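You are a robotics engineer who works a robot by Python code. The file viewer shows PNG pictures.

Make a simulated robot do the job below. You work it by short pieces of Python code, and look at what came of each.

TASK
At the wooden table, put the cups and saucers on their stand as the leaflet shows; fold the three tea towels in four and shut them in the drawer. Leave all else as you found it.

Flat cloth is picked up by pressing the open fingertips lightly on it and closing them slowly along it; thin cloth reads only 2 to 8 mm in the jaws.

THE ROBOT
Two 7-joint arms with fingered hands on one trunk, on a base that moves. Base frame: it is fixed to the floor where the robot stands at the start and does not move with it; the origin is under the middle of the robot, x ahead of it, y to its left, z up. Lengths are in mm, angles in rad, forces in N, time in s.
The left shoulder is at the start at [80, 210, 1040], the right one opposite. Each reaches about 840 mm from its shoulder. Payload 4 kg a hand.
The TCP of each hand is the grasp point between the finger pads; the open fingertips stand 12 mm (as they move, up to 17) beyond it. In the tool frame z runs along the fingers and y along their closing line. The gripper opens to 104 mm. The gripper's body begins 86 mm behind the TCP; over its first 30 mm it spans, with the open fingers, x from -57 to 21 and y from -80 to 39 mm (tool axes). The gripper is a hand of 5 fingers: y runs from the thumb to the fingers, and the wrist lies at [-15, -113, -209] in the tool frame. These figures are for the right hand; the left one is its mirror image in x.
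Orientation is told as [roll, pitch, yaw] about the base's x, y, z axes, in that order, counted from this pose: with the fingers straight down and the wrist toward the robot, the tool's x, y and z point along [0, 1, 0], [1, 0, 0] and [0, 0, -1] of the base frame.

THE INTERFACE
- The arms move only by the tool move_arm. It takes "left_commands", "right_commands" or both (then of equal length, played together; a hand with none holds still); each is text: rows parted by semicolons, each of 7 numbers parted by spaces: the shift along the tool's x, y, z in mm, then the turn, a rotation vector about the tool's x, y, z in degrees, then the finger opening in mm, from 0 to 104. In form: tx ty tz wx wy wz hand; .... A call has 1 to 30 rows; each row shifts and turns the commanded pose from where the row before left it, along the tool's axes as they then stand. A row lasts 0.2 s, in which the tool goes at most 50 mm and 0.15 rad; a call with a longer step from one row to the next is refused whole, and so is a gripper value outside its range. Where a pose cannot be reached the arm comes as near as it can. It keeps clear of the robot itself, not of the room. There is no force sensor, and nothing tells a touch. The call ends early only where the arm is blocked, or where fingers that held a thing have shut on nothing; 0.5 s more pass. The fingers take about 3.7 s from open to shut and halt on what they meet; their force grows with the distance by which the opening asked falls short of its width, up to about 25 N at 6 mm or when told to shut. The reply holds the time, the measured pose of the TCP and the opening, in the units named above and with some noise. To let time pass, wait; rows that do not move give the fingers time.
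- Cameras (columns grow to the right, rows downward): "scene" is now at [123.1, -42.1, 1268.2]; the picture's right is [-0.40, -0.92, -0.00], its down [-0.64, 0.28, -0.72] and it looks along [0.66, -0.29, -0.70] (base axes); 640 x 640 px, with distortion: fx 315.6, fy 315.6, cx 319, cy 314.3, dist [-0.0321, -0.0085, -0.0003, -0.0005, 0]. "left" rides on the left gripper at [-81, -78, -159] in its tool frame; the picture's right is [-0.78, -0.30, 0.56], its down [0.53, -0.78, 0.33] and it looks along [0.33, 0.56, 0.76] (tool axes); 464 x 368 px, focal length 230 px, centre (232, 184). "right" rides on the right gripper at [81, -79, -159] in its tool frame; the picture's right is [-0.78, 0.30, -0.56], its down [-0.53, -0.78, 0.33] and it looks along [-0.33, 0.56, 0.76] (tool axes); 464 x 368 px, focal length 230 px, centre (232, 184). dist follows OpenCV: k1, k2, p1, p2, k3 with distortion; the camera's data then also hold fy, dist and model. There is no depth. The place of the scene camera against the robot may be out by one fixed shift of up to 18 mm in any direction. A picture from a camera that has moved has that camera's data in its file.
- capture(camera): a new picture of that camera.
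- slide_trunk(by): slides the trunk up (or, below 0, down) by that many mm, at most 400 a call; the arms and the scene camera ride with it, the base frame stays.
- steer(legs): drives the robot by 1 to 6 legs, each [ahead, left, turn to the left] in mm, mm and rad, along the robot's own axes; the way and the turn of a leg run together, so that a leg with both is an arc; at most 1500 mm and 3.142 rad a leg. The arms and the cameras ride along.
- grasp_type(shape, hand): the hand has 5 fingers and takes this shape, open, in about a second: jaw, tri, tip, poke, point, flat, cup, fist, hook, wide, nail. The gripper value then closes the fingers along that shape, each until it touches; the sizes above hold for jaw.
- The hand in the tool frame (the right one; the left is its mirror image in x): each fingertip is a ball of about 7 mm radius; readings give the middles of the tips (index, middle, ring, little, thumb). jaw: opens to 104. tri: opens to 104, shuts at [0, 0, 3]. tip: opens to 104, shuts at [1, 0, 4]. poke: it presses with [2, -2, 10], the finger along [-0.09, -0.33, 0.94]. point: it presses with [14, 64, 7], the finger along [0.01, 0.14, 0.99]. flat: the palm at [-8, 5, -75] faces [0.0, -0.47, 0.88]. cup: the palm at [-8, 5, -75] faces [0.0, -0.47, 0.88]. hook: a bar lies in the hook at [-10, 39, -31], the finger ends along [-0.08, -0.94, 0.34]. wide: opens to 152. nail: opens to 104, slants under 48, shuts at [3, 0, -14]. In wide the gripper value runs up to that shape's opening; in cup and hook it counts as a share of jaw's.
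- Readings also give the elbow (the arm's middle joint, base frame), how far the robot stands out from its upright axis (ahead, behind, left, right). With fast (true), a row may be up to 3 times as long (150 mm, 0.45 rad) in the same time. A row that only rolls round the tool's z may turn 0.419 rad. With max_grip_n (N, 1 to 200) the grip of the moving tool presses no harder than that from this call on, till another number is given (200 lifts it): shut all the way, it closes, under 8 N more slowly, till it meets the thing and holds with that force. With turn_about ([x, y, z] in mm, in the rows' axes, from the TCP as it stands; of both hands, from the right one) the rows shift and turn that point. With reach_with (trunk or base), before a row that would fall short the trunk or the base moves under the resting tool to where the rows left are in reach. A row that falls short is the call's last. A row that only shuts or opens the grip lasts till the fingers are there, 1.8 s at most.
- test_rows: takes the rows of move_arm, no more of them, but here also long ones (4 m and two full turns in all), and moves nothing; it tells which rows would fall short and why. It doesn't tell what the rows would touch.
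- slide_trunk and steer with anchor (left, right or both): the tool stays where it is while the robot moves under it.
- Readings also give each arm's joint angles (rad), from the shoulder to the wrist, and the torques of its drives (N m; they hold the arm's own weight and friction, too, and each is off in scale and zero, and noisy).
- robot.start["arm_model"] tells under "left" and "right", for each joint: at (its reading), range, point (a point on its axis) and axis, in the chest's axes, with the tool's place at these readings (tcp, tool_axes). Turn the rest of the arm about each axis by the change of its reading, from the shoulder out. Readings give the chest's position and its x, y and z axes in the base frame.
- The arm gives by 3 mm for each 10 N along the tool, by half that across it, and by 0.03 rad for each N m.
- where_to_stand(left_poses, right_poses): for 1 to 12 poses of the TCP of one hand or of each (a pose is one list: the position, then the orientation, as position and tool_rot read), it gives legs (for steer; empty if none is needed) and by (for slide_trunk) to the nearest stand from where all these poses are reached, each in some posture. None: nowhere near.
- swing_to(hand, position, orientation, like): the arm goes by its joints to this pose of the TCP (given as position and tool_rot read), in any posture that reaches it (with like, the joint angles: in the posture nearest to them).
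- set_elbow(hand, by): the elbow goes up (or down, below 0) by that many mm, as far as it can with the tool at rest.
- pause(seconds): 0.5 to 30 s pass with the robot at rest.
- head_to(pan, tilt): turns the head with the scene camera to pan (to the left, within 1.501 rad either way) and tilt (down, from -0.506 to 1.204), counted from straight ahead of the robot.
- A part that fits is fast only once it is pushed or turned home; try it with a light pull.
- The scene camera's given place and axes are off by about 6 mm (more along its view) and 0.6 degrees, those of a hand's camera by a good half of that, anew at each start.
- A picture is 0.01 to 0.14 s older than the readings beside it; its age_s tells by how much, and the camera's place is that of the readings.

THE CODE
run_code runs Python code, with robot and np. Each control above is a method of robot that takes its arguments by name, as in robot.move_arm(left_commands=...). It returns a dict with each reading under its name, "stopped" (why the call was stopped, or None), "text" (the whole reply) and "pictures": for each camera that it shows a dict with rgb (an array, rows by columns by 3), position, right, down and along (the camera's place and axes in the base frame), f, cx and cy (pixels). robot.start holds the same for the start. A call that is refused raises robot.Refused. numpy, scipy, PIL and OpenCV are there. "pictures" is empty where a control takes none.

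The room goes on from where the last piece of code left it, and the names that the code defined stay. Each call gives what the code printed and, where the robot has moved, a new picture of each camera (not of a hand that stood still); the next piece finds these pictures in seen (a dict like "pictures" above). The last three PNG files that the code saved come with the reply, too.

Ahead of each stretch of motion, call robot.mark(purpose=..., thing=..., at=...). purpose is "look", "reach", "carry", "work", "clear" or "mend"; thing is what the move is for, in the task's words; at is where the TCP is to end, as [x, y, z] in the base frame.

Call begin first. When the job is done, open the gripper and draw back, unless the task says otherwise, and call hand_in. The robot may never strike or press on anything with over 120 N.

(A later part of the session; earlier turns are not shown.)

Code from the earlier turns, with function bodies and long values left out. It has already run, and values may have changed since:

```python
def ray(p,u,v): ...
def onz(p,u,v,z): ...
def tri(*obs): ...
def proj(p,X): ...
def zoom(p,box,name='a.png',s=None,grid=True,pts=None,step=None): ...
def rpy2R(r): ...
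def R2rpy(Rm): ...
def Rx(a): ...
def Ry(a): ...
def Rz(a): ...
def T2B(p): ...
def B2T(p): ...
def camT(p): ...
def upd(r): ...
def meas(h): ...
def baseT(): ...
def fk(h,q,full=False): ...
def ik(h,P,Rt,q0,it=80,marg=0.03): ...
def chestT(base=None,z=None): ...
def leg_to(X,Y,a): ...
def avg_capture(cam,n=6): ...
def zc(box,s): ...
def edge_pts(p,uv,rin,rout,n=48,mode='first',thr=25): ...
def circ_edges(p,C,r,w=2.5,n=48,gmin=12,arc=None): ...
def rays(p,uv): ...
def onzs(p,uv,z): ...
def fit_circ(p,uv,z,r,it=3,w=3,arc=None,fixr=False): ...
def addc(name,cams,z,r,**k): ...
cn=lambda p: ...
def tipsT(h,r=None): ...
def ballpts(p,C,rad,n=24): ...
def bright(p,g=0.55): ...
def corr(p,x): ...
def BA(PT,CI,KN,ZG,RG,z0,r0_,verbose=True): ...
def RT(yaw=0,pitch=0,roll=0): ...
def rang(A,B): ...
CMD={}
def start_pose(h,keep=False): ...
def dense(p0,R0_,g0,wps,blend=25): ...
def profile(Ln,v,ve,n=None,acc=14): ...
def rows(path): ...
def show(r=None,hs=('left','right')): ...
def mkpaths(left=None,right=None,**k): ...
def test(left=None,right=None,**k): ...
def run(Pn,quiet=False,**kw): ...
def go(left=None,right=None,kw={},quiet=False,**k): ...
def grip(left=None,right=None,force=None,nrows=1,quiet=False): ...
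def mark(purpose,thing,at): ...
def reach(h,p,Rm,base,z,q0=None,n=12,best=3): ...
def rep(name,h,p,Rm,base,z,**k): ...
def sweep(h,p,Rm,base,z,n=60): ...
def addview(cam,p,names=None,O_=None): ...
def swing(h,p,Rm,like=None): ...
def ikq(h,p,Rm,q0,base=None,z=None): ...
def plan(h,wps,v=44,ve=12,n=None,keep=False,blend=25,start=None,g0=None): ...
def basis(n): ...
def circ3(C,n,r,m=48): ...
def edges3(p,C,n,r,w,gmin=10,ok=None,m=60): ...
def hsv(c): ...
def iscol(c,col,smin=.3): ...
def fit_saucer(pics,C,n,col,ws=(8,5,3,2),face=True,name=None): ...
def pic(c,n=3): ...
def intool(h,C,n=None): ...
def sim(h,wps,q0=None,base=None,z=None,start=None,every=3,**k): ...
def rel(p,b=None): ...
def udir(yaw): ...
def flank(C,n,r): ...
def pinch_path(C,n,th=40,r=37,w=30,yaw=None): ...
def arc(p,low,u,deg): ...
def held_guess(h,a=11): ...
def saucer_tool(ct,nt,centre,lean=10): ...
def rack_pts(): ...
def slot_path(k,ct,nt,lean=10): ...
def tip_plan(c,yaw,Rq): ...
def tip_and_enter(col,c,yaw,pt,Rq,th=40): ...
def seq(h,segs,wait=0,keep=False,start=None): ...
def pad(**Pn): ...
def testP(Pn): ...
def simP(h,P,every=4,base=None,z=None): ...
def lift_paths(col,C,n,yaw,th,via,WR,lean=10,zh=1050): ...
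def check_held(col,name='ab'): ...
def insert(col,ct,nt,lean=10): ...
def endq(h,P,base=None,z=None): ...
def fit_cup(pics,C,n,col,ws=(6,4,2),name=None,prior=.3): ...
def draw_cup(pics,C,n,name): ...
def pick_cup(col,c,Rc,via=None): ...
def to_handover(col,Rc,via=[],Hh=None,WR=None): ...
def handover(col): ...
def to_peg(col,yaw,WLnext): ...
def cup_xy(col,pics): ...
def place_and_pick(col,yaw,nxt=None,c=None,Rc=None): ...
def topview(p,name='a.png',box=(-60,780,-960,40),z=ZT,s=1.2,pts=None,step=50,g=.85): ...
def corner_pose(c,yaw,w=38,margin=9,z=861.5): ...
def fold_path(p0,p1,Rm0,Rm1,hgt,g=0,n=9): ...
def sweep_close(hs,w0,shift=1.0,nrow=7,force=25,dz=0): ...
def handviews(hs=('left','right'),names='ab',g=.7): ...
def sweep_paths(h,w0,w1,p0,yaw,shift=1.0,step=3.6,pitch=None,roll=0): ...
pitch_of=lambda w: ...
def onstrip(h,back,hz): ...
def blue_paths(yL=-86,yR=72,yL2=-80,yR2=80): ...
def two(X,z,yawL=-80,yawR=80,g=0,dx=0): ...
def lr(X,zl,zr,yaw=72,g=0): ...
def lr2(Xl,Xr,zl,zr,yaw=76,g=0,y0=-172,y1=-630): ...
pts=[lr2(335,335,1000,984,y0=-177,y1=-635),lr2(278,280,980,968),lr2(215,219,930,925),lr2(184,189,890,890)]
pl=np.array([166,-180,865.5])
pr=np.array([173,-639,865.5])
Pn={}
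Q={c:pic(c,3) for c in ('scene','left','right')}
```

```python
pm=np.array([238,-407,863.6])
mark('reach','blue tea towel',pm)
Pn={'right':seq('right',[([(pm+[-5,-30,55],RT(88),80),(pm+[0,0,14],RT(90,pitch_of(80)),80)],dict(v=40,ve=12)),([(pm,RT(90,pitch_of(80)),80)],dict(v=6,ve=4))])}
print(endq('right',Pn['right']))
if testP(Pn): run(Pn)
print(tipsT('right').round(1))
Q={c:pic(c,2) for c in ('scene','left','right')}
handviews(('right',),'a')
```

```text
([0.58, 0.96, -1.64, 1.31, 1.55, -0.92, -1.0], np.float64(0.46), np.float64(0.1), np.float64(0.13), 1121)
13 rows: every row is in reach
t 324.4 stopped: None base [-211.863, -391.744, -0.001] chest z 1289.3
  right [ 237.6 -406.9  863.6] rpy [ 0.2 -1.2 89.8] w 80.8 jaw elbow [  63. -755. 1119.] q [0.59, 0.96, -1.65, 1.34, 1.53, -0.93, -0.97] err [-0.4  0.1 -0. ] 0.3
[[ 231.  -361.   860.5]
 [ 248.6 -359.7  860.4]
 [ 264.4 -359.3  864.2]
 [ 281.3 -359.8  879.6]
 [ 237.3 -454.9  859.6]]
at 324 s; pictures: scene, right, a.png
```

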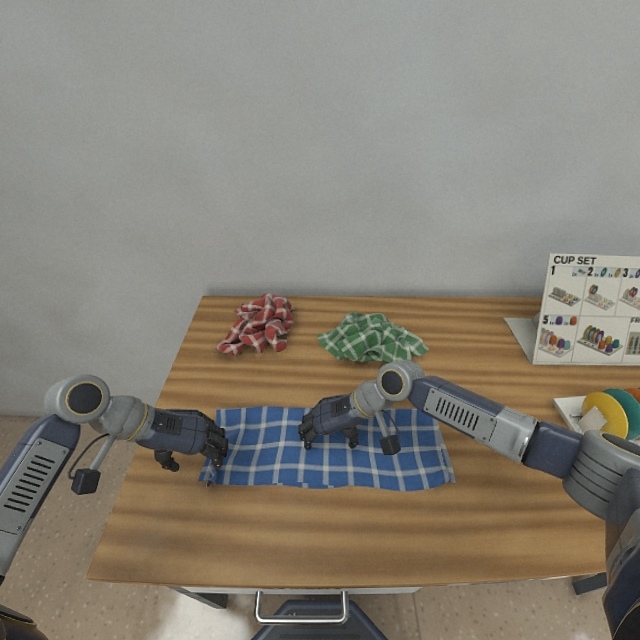

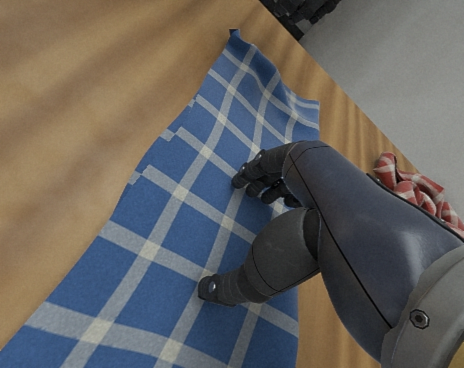

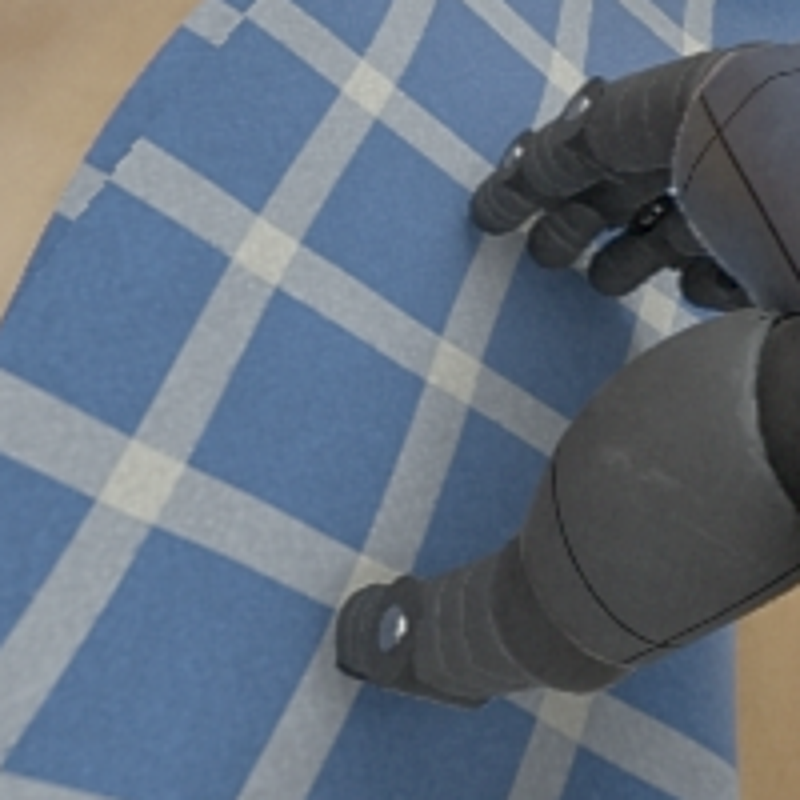

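```python
pm=np.array([238,-407,862.4])
mark('work','blue tea towel',pm)
P=[(*CMD['right'],None),(pm,RT(90,pitch_of(80)),80)]; 
for w in np.linspace(80,44,10)[1:]: P.append((pm,RT(90,pitch_of(w)),w))
run({'right':P},max_grip_n=14)
print(tipsT('right').round(1))
Q={c:pic(c,2) for c in ('scene','left','right')}
handviews(('right',),'a')
topview(Q['scene'],'b.png',box=(50,450,-750,-50),z=856,s=1.8);
```

```text
t 327.1 stopped: None base [-211.889, -391.647, -0.001] chest z 1289.3
  right [ 237.9 -406.4  864. ] rpy [ 0.3 -1.6 89.8] w 46.4 jaw elbow [  62. -755. 1117.] q [0.59, 0.96, -1.64, 1.33, 1.54, -0.93, -0.98] err [-0.1  0.6  1.6] 0.5
[[ 232.4 -377.1  859.5]
 [ 249.2 -378.1  860.4]
 [ 264.7 -376.2  864.3]
 [ 280.9 -375.2  876.6]
 [ 237.8 -440.4  860. ]]
at 327 s; pictures: scene, right, a.png, b.png
```

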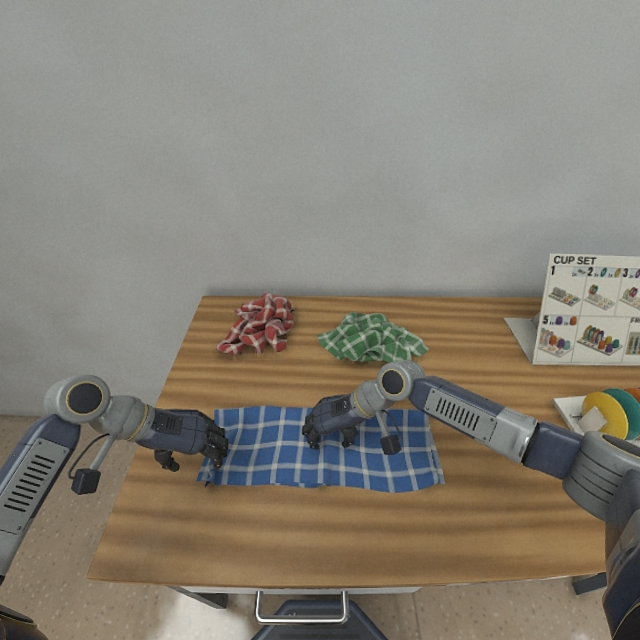

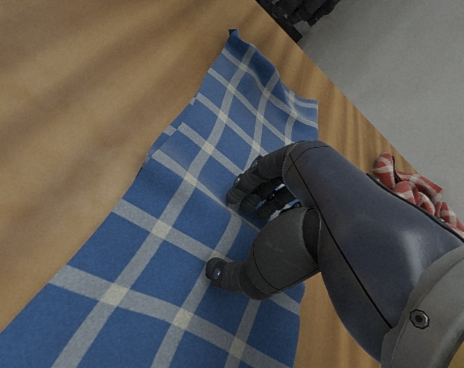

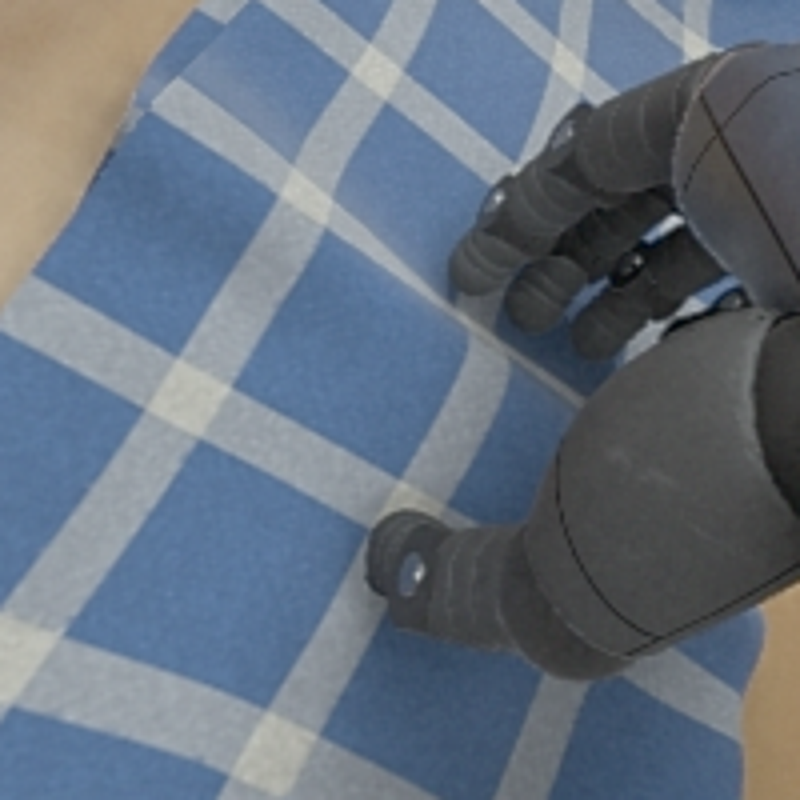

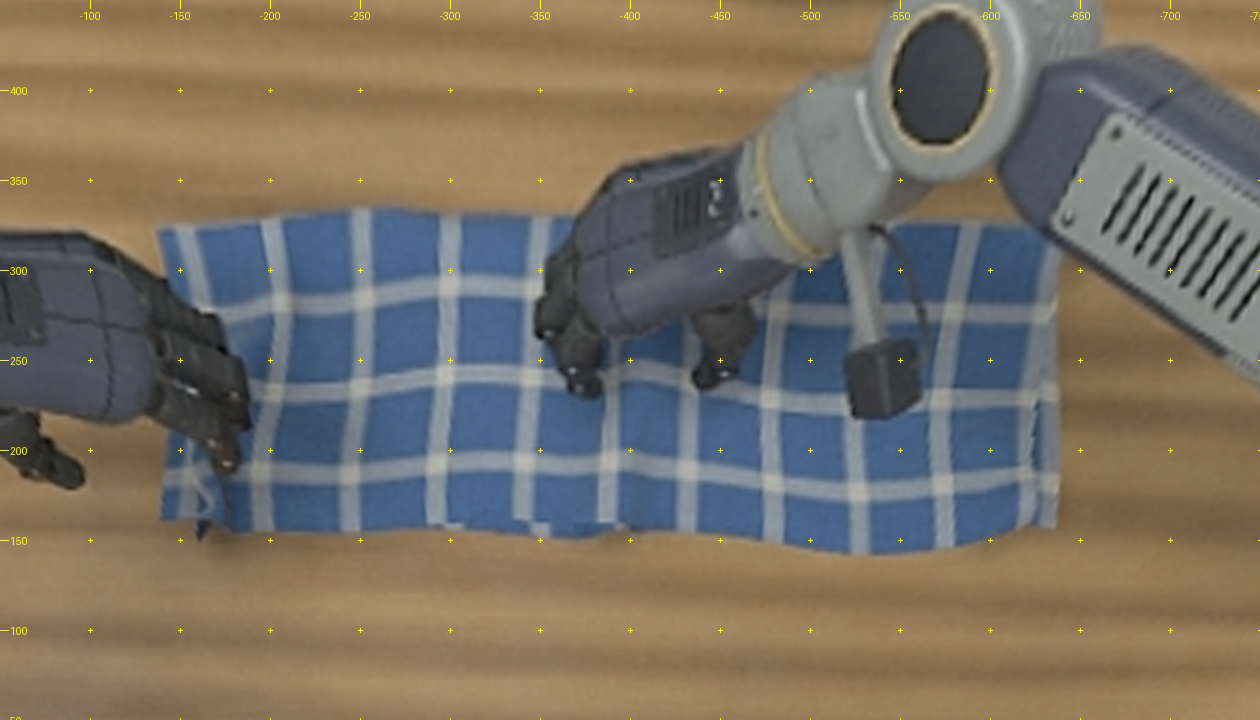

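```python
pm2=np.array([238,-387,862.6])
mark('work','blue tea towel',pm2)
R_=RT(90,-1.2)
P=[(*CMD['right'],None),(pm+[0,0,5],R_,46),(pm+[0,10,6],R_,46),(pm2+[0,0,5.5],R_,46),(pm2+[0,0,2],R_,46),(pm2,R_,46),(pm2,R_,46)]
for w in np.linspace(46,18,8)[1:]: P.append((pm2,RT(90,-1.5),w))
run({'right':P},max_grip_n=14)
print(tipsT('right').round(1))
Q={c:pic(c,2) for c in ('scene','left','right')}
handviews(('right',),'a')
topview(Q['scene'],'b.png',box=(50,450,-750,-50),z=856,s=1.8);
```

```text
t 331.0 stopped: None base [-211.889, -391.647, -0.001] chest z 1289.1
  right [ 237.6 -387.1  863.6] rpy [ 0.3 -1.6 89.8] w 15.6 jaw elbow [  72. -744. 1120.] q [0.53, 0.97, -1.64, 1.31, 1.54, -0.9, -0.94] err [-0.4 -0.1  1. ] 0.4
[[ 232.2 -374.7  861. ]
 [ 249.  -374.   860.8]
 [ 265.7 -376.3  863.7]
 [ 280.2 -375.3  875.2]
 [ 236.6 -393.9  863.9]]
at 332 s; pictures: scene, right, a.png, b.png
```

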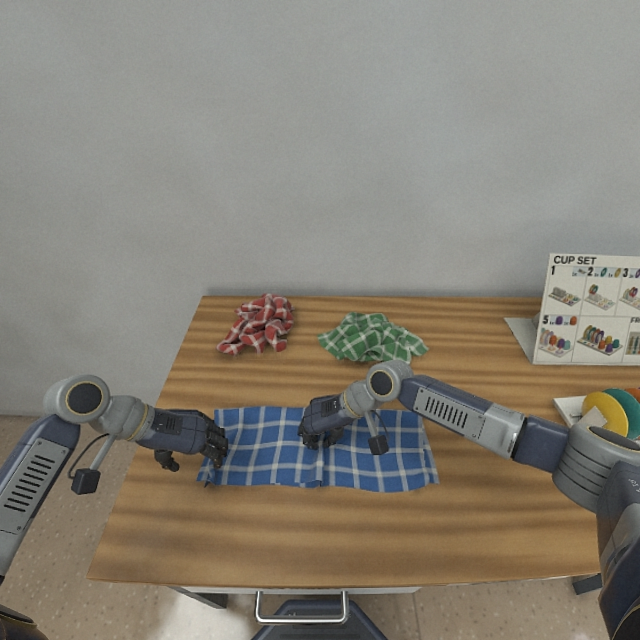

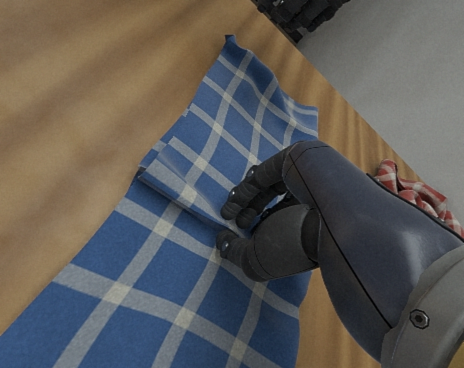

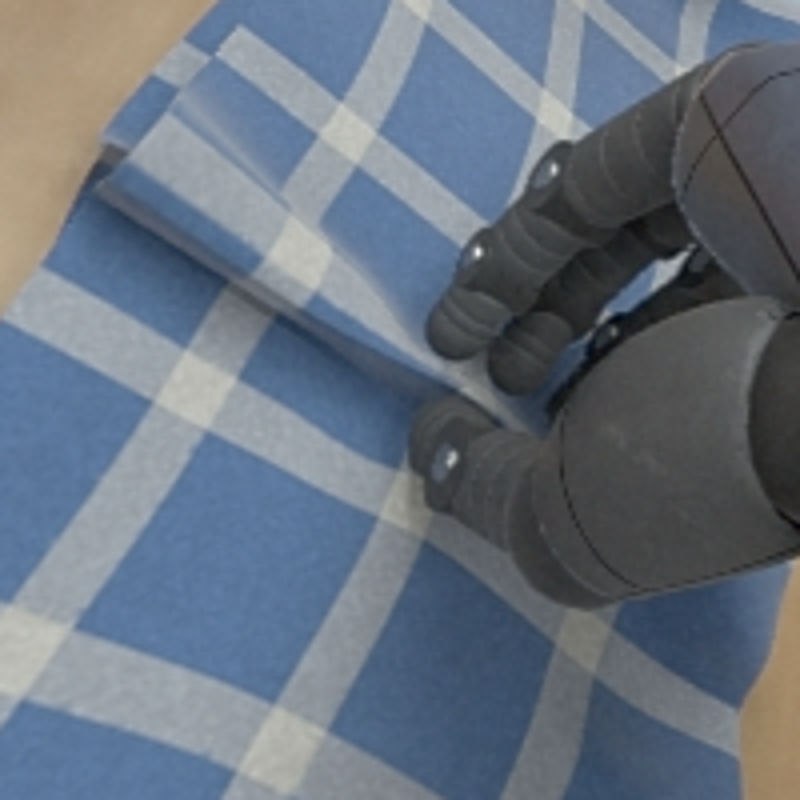

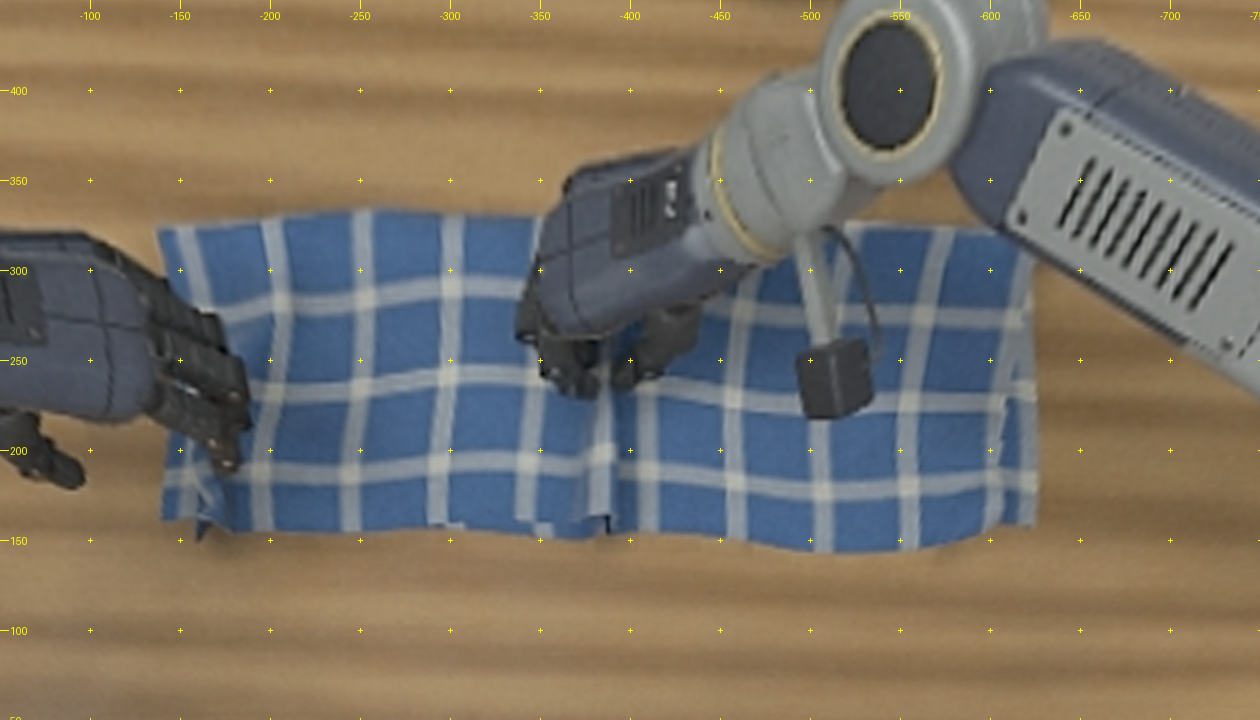

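```python
mark('work','blue tea towel',pm2+[0,0,70])
P=[(*CMD['right'],None)]+[(pm2,RT(90,-1.5),w) for w in (12,6,0,0,0,0)]
run({'right':P},max_grip_n=16)
go(right=[(pm2+[0,0,70],RT(90),0)],v=16,ve=6)
Q={c:pic(c,2) for c in ('scene','left','right')}
handviews(('right',),'a')
zoom(bright(Q['scene'],.8),(180,360,480,520),'b.png',s=4)
```

```text
t 332.9 stopped: None base [-211.863, -391.744, -0.001] chest z 1289.1
  right [ 237.7 -386.6  864.4] rpy [ 0.3 -1.7 89.8] w 8.8 jaw elbow [  72. -744. 1120.] q [0.53, 0.97, -1.64, 1.31, 1.54, -0.9, -0.94] err [-0.3  0.4  1.8] 0.4
t 334.6 stopped: None base [-211.863, -391.744, -0.001] chest z 1288.8
  right [ 238.1 -387.4  930.6] rpy [-0.1  0.1 90.3] w 5.8 jaw elbow [  89. -755. 1154.] q [0.53, 1.1, -1.59, 1.45, 1.54, -1.0, -0.78] err [ 0.1 -0.4 -2. ] 0.3
at 335 s; pictures: scene, right, a.png, b.png
```

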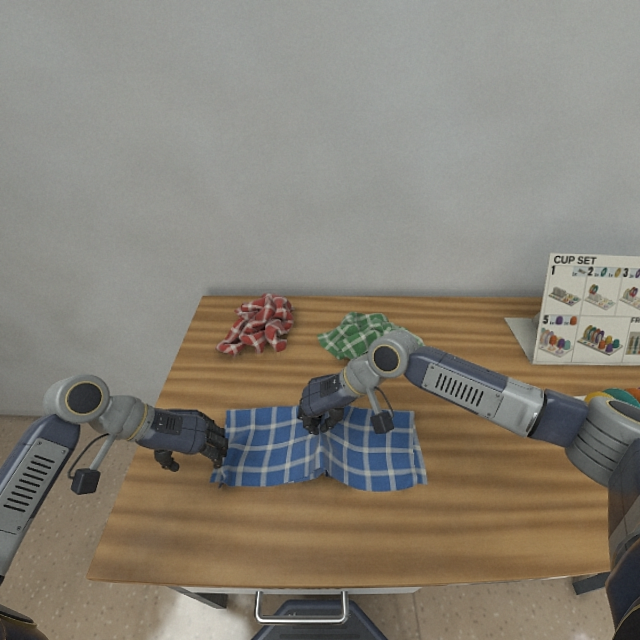

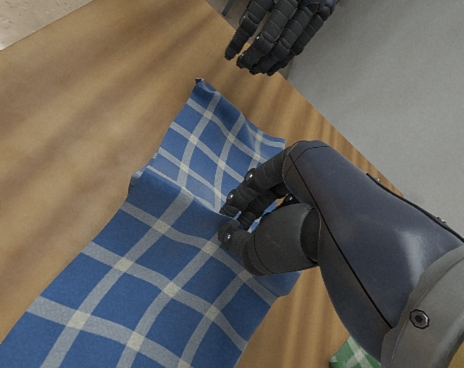

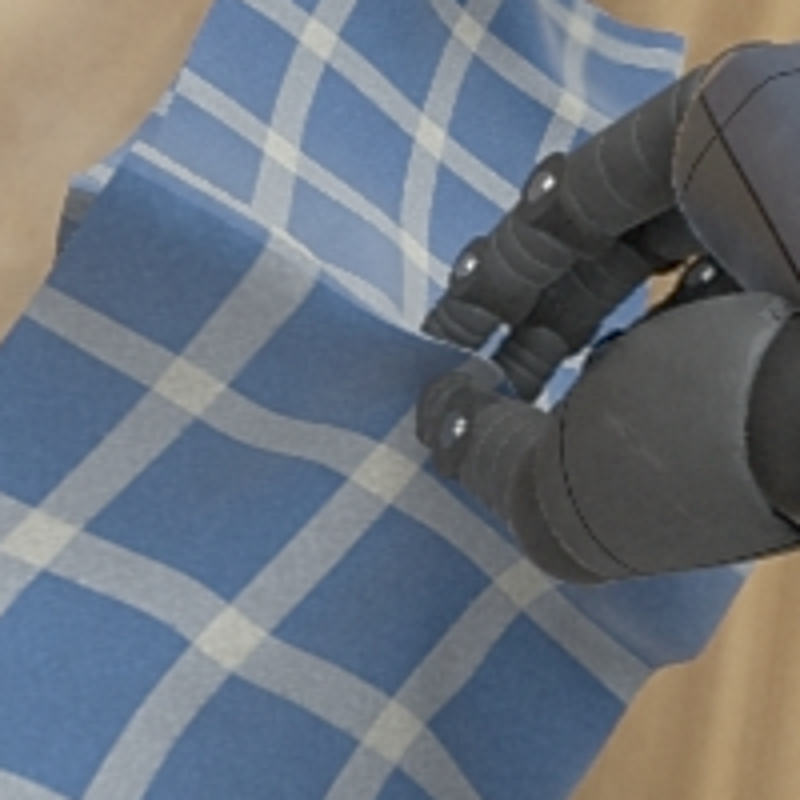

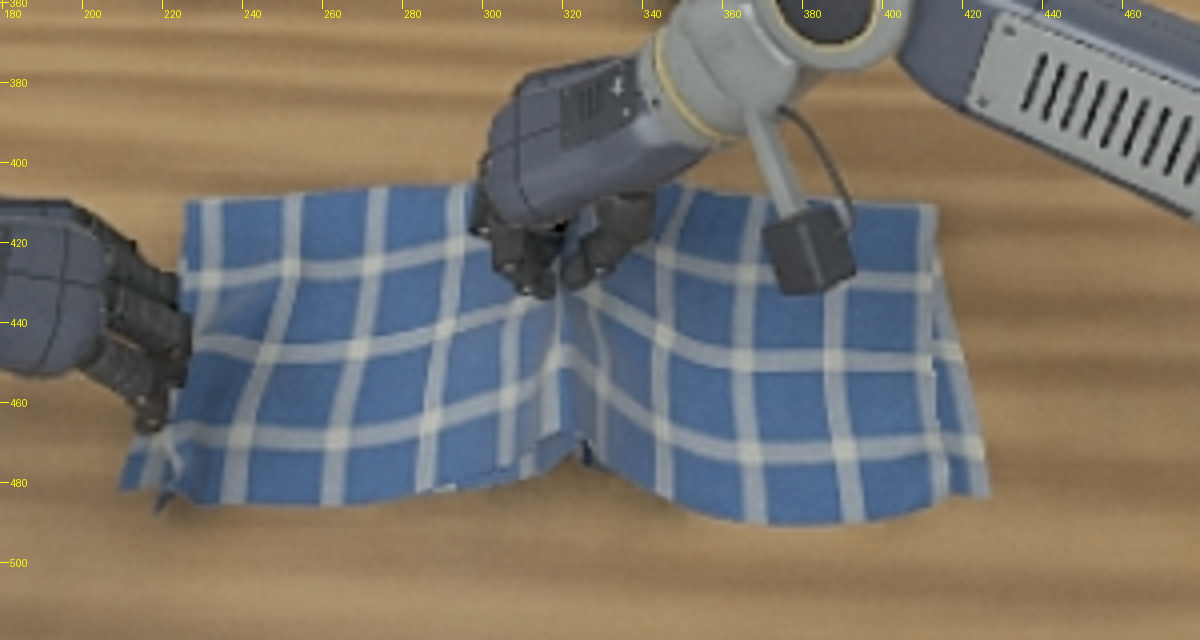

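```python
up=np.array([238,-400,1135.])
mark('work','blue tea towel',up)
Pn=mkpaths(right=[(up,RT(80),0)],v=26,ve=8)
print(endq('right',Pn['right']))
if testP(Pn): run(Pn)
Q={c:pic(c,2) for c in ('scene','left','right')}
zoom(bright(Q['scene'],.8),(220,330,440,520),'b.png',s=4)
zoom(bright(Q['left'],.7),(130,0,330,160),'a.png',s=5)
```

```text
([0.56, 1.49, -1.29, 1.64, 1.72, -1.24, -0.34], np.float64(0.68), np.float64(0.2), np.float64(0.06), 1160)
10 rows: every row is in reach
t 337.0 stopped: None base [-211.863, -391.744, -0.001] chest z 1289.7
  right [ 237.5 -399.9 1135.3] rpy [ 0.   0.2 79.9] w 4.0 jaw elbow [ 111. -777. 1260.] q [0.56, 1.49, -1.29, 1.66, 1.71, -1.24, -0.32] err [-0.5  0.1  0.3] 0.2
at 337 s; pictures: scene, right, b.png, a.png
```

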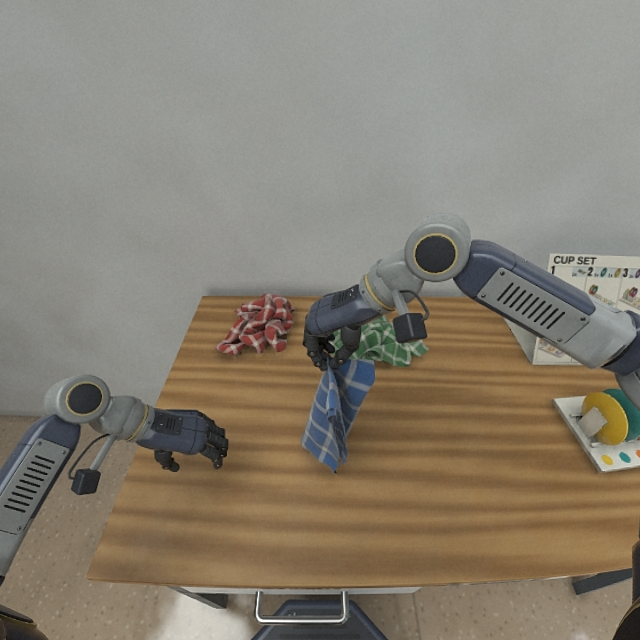

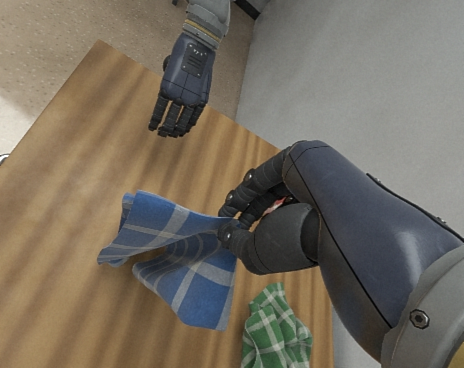

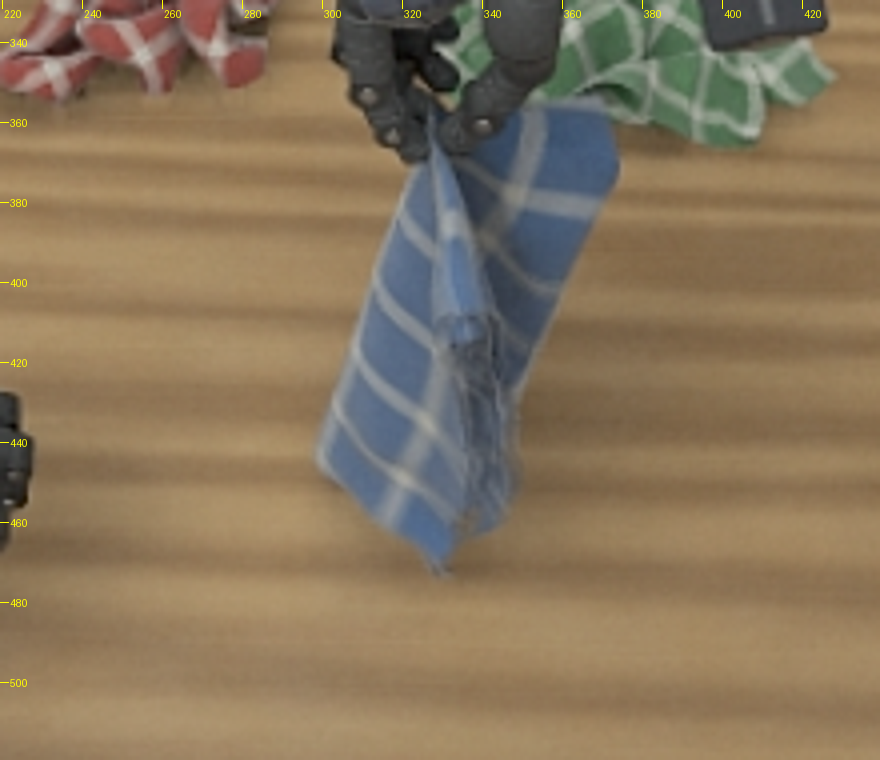

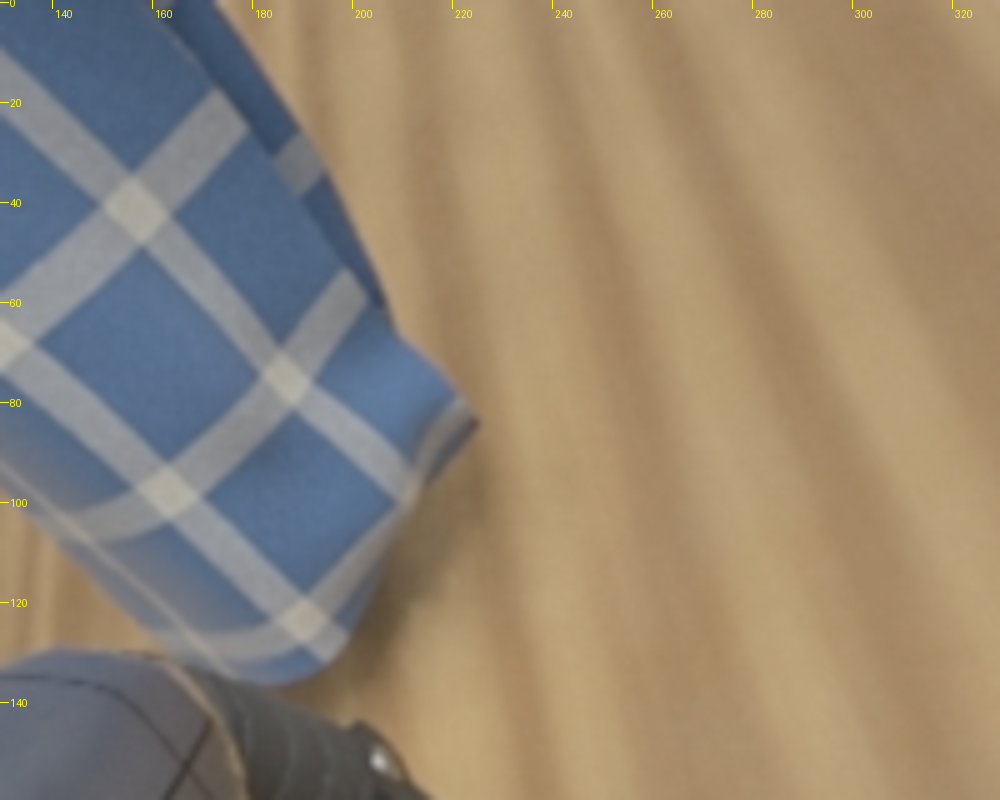

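```python
Q={c:pic(c,3) for c in ('scene','left','right')}
S,L,Rr=Q['scene'],Q['left'],Q['right']
zoom(bright(Rr,.7),(85,170,265,345),'a.png',s=6)
zoom(bright(S,.7),(285,345,395,485),'b.png',s=7)
zoom(bright(L,.7),(0,0,240,160),'c.png',s=4)
print(tri((S,335,408),(Rr,137,191))); print(tri((S,371,356),(Rr,226,330))); print(tri((S,329,472),(L,225,84)))
```

```text
(array([ 157.9, -403.6, 1137. ]), [3.0, 3.0])
(array([ 256.3, -470.9, 1125.7]), [3.1, 3.1])
(array([ 174.3, -405.7,  869.2]), [1.4, 1.4])
at 341 s; pictures: a.png, b.png, c.png
```

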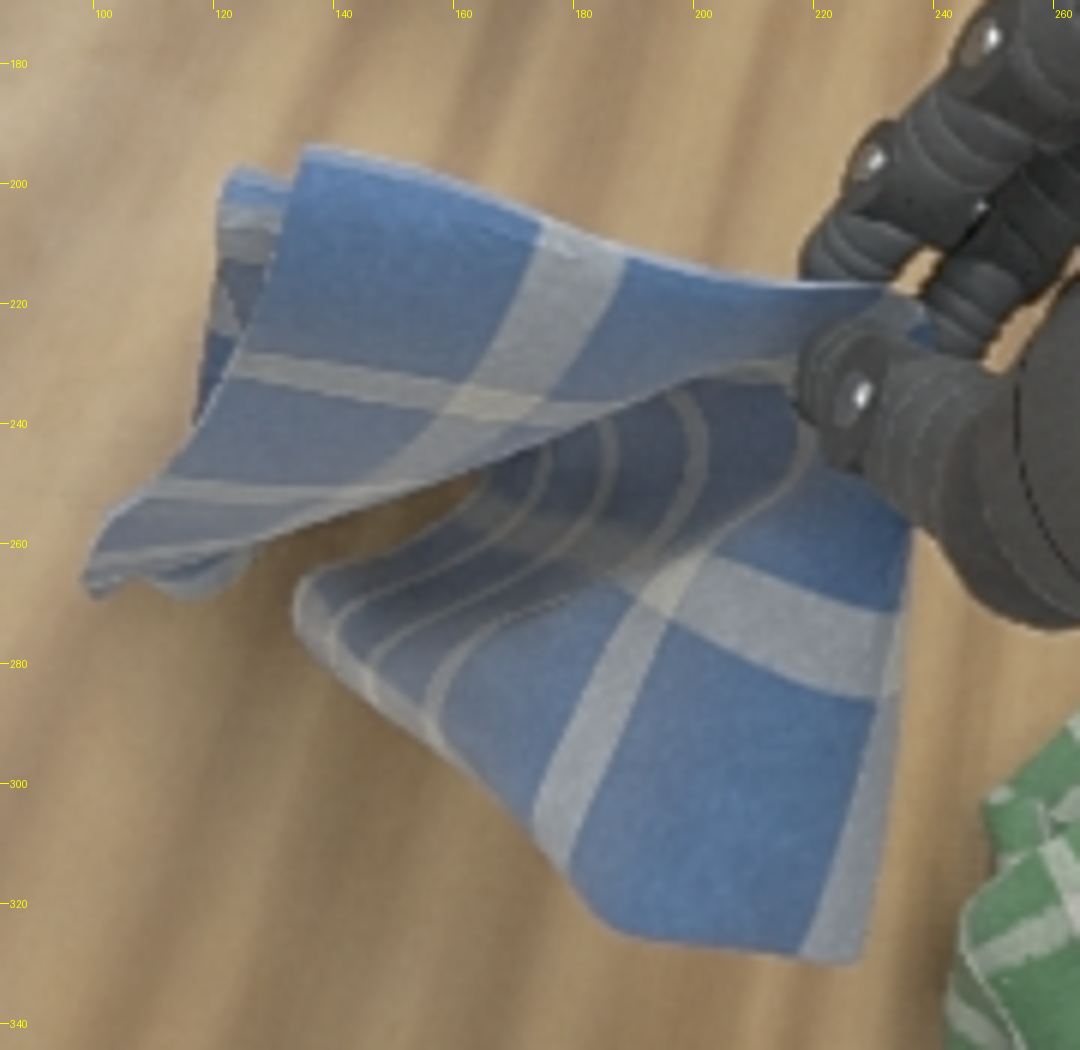

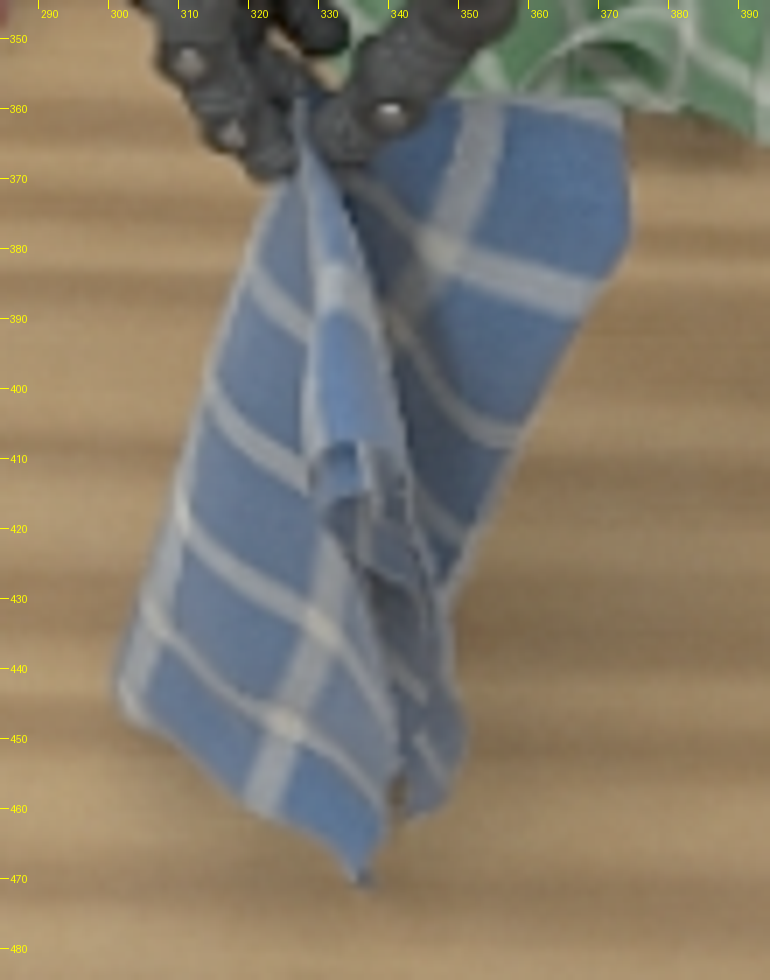

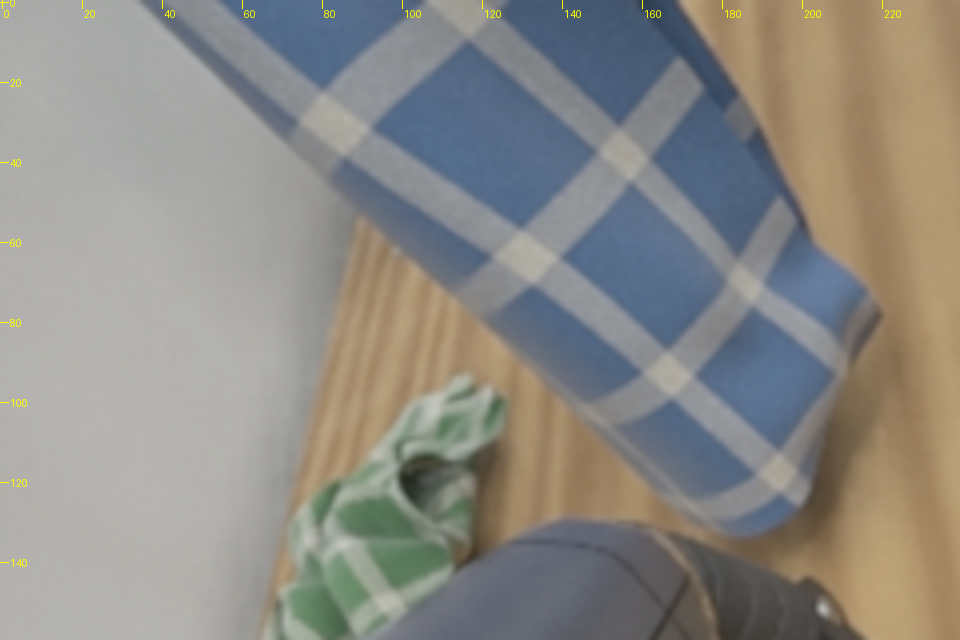

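```python
YB=-850
segs=[([((90,-680,1152),RT(50),0),((-55,YB,1140),RT(25),0),((-58,YB,905),RT(25),0)],dict(v=34,ve=10,blend=50)),
      ([((0,YB,895),RT(22,5),0),((200,YB,886),RT(12,12),0),((318,YB,880),RT(8,15),0)],dict(v=22,ve=8))]
P=seq('right',segs)
simP('right',P,every=5); testP({'right':P})
```

```text
r 4 [ 171. -526. 1143.] q [1.09, 1.44, -1.22, 2.03, 1.75, -1.31, -0.23] el [ -13. -871. 1244.] m 0.54 
   r 9 [  90. -674. 1151.] q [1.75, 1.31, -1.08, 2.16, 1.92, -1.54, -0.44] el [-204. -879. 1204.] m 0.11 
   r 12 [  28. -753. 1147.] q [1.84, 0.99, -0.75, 2.11, 1.81, -1.98, -0.5] el [-211. -830. 1113.] m 0.03 ERR 16
   r 13 [   6. -779. 1145.] q [1.84, 0.99, -0.72, 2.07, 1.79, -1.98, -0.52] el [-210. -830. 1113.] m 0.03 ERR 45
   r 14 [ -16. -805. 1143.] q [1.84, 0.98, -0.68, 2.01, 1.76, -1.98, -0.56] el [-209. -829. 1111.] m 0.03 ERR 72
   r 15 [ -36. -828. 1139.] q [1.84, 0.96, -0.65, 1.96, 1.71, -1.98, -0.6] el [-208. -825. 1106.] m 0.03 ERR 95
   r 16 [ -49. -843. 1124.] q [1.84, 0.9, -0.64, 1.93, 1.63, -1.98, -0.68] el [-205. -815. 1093.] m 0.03 ERR 110
   r 17 [ -55. -850. 1098.] q [1.84, 0.8, -0.63, 1.91, 1.5, -1.98, -0.78] el [-199. -795. 1071.] m 0.03 ERR 116
   r 18 [ -56. -850. 1065.] q [1.84, 0.66, -0.6, 1.9, 1.33, -1.98, -0.94] el [-189. -762. 1043.] m 0.03 ERR 113
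   r 19 [ -56. -850. 1031.] q [1.84, 0.5, -0.51, 1.88, 1.13, -1.98, -1.15] el [-177. -721. 1018.] m 0.03 ERR 100
   r 20 [ -57. -850.  998.] q [1.84, 0.35, -0.41, 1.86, 0.95, -1.98, -1.36] el [-164. -682. 1003.] m 0.03 ERR 79
   r 21 [ -57. -850.  964.] q [1.84, 0.26, -0.34, 1.82, 0.83, -1.98, -1.52] el [-155. -655.  996.] m 0.03 ERR 59
   r 22 [ -58. -850.  935.] q [1.84, 0.2, -0.3, 1.78, 0.76, -1.98, -1.63] el [-150. -640.  993.] m 0.03 ERR 44
   r 23 [ -58. -850.  915.] q [1.84, 0.18, -0.28, 1.74, 0.73, -1.98, -1.69] el [-148. -632.  992.] m 0.03 ERR 34
   r 24 [ -58. -850.  905.] q [1.84, 0.17, -0.27, 1.73, 0.71, -1.98, -1.72] el [-147. -629.  991.] m 0.03 ERR 29
   r 25 [ -45. -850.  903.] q [1.84, 0.17, -0.32, 1.74, 0.71, -1.98, -1.67] el [-148. -629.  991.] m 0.03 ERR 21
   r 26 [ -23. -850.  899.] q [1.84, 0.17, -0.39, 1.75, 0.7, -1.98, -1.59] el [-150. -631.  992.] m 0.03 ERR 7
   r 29 [  40. -850.  893.] q [1.68, 0.2, -0.49, 1.74, 0.66, -1.84, -1.35] el [-148. -642.  993.] m 0.16 
   r 34 [ 145. -850.  888.] q [1.39, 0.37, -0.6, 1.57, 0.61, -1.62, -0.95] el [-128. -693. 1005.] m 0.39 
   r 39 [ 251. -850.  883.] q [1.08, 0.62, -0.63, 1.25, 0.61, -1.43, -0.65] el [ -69. -748. 1037.] m 0.57 
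   r 43 [ 318. -850.  880.] q [0.88, 0.8, -0.62, 0.95, 0.63, -1.32, -0.55] el [ -13. -766. 1071.] m 0.69 
44 rows: right hand would fall short: row 9, 10, 11, 12, 13, 14, 15, 16, 17, 18, 19, 20, 21, 22 (row 9: joint 1, 6 at its end (1 is at the shoulder); short by 10.0 mm and 0.017 rad; another posture of the arm reaches the last pose; with reach_with the robot looks for a place from which the rows are in reach)
right fingertips at the last pose, as now bent (base frame): [[781.0, -838.0, 873.0], [777.0, -856.0, 874.0], [773.0, -871.0, 878.0], [776.0, -887.0, 889.0], [768.0, -841.0, 879.0]]
at 341 s; pictures: scene
```

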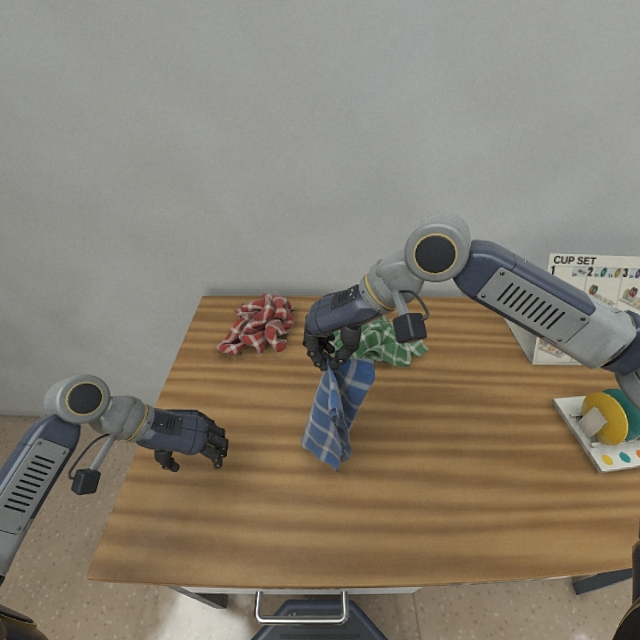

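```python
b0=baseT()
def segs_for(YB):
    return [([((-55,YB,1142),RT(25),0),((-58,YB,905),RT(25),0)],dict(v=34,ve=10,blend=50)),
      ([((0,YB,895),RT(22,3),0),((200,YB,886),RT(12,6),0),((312,YB,880),RT(8,8),0)],dict(v=22,ve=8))]
for bx,by in ((-330,-520),(-360,-520),(-360,-580),(-390,-560),(-390,-620)):
    st=(CMD['right'][0]+[bx-b0[0],by-b0[1],0],CMD['right'][1])
    P=seq('right',segs_for(-850),start=st)
    print(bx,by,endq('right',P,base=np.array([bx,by,0])))
```

```text
-330 -520 ([0.23, 0.82, 0.16, 0.79, 0.13, -1.16, -0.53], np.float64(0.03), np.float64(20.7), np.float64(1.35), 990)
-360 -520 ([0.5, 1.04, -0.85, 0.55, 0.85, -0.95, -0.28], np.float64(0.03), np.float64(0.3), np.float64(0.24), 990)
-360 -580 ([0.45, 1.01, -0.93, 0.67, 0.8, -0.96, -0.08], np.float64(0.03), np.float64(0.3), np.float64(0.38), 990)
-390 -560 ([0.33, 1.13, -0.88, 0.33, 0.93, -0.87, -0.27], np.float64(0.03), np.float64(0.3), np.float64(0.42), 990)
-390 -620 ([0.31, 1.17, -1.32, 0.44, 1.19, -0.81, -0.02], np.float64(0.04), np.float64(0.2), np.float64(0.17), 1119)
at 341 s; pictures: none, as the robot has not moved
```

```python
bx,by=-460,-560
st=(CMD['right'][0]+[bx-b0[0],by-b0[1],0],CMD['right'][1])
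segs=[([((-60,YB+60,1085),RT(35),0),((-60,YB,905),RT(25),0)],dict(v=34,ve=10,blend=60)),
      ([((0,YB,895),RT(22,3),0),((62,YB,890),RT(16,6),0)],dict(v=20,ve=8))]
print(endq('right',seq('right',segs,start=st),base=np.array([bx,by,0])))
mark('carry','blue tea towel',(310,YB,875))
r=upd(robot.steer(legs=[leg_to(bx,by,0)])); CMD.clear(); show(r)
Q={c:pic(c,2) for c in ('scene',)}
```

```text
([1.15, 1.0, -1.62, 1.46, 0.97, -0.93, 0.09], np.float64(0.16), np.float64(0.3), np.float64(0.11), 1126)
t 343.8 stopped: None base [-462.92, -560.117, -0.014] chest z 1289.8
  left [ -88.2 -328.7  934.1] rpy [ -0.    0.4 -80.8] w 58.8 jaw elbow [-376. -140. 1074.] q [1.45, 0.78, -1.5, 1.76, 1.38, -1.51, -1.16] err  
  right [ -15.1 -571.4 1135.3] rpy [-0.   0.2 79.5] w 4.0 jaw elbow [-145. -947. 1260.] q [0.56, 1.49, -1.29, 1.66, 1.71, -1.24, -0.32] err
at 344 s; pictures: scene, right, left
```

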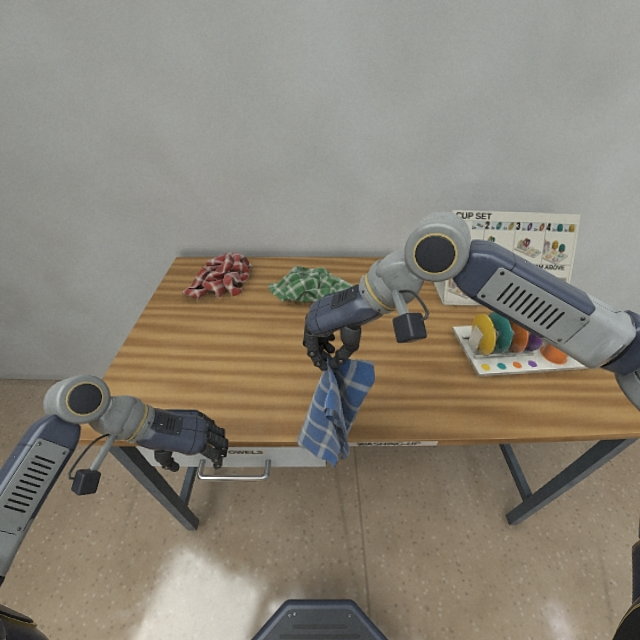

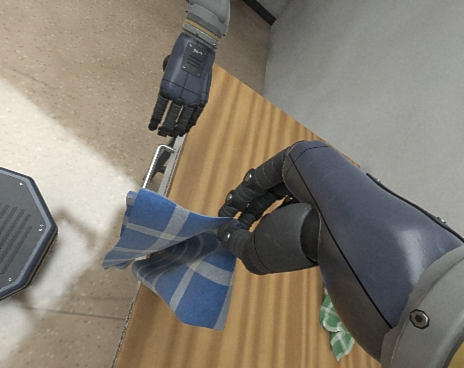

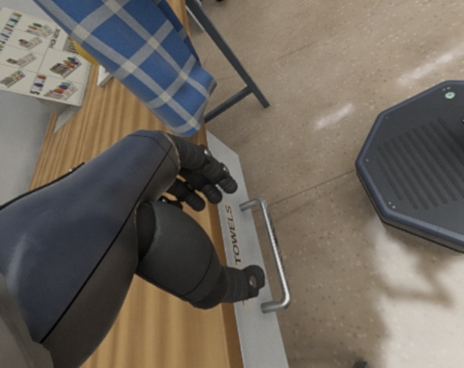

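```python
segs=[([((-62,-700,1135),RT(50),0),((-66,YB+20,1050),RT(28),0),((-62,YB,905),RT(25),0)],dict(v=30,ve=10,blend=60)),
      ([((0,YB,895),RT(22,3),0),((58,YB,890),RT(16,6),0)],dict(v=18,ve=8))]
P=seq('right',segs); print(endq('right',P))
if testP({'right':P}): run({'right':P})
Q={c:pic(c,2) for c in ('scene','right')}
zoom(bright(Q['scene'],.8),(380,340,560,520),'b.png',s=5)
```

```text
([1.13, 1.0, -1.62, 1.45, 0.97, -0.93, 0.09], np.float64(0.19), np.float64(0.2), np.float64(0.09), 1126)
26 rows: every row is in reach
t 352.0 stopped: None base [-462.92, -560.117, -0.014] chest z 1290.2
  right [  58.6 -850.2  891. ] rpy [-0.1  6.  16. ] w 2.4 jaw elbow [ -302. -1010.  1128.] q [1.15, 1.0, -1.62, 1.47, 0.95, -0.94, 0.09] err [ 0.6 -0.2  1. ] 0.1
at 352 s; pictures: scene, right, b.png
```

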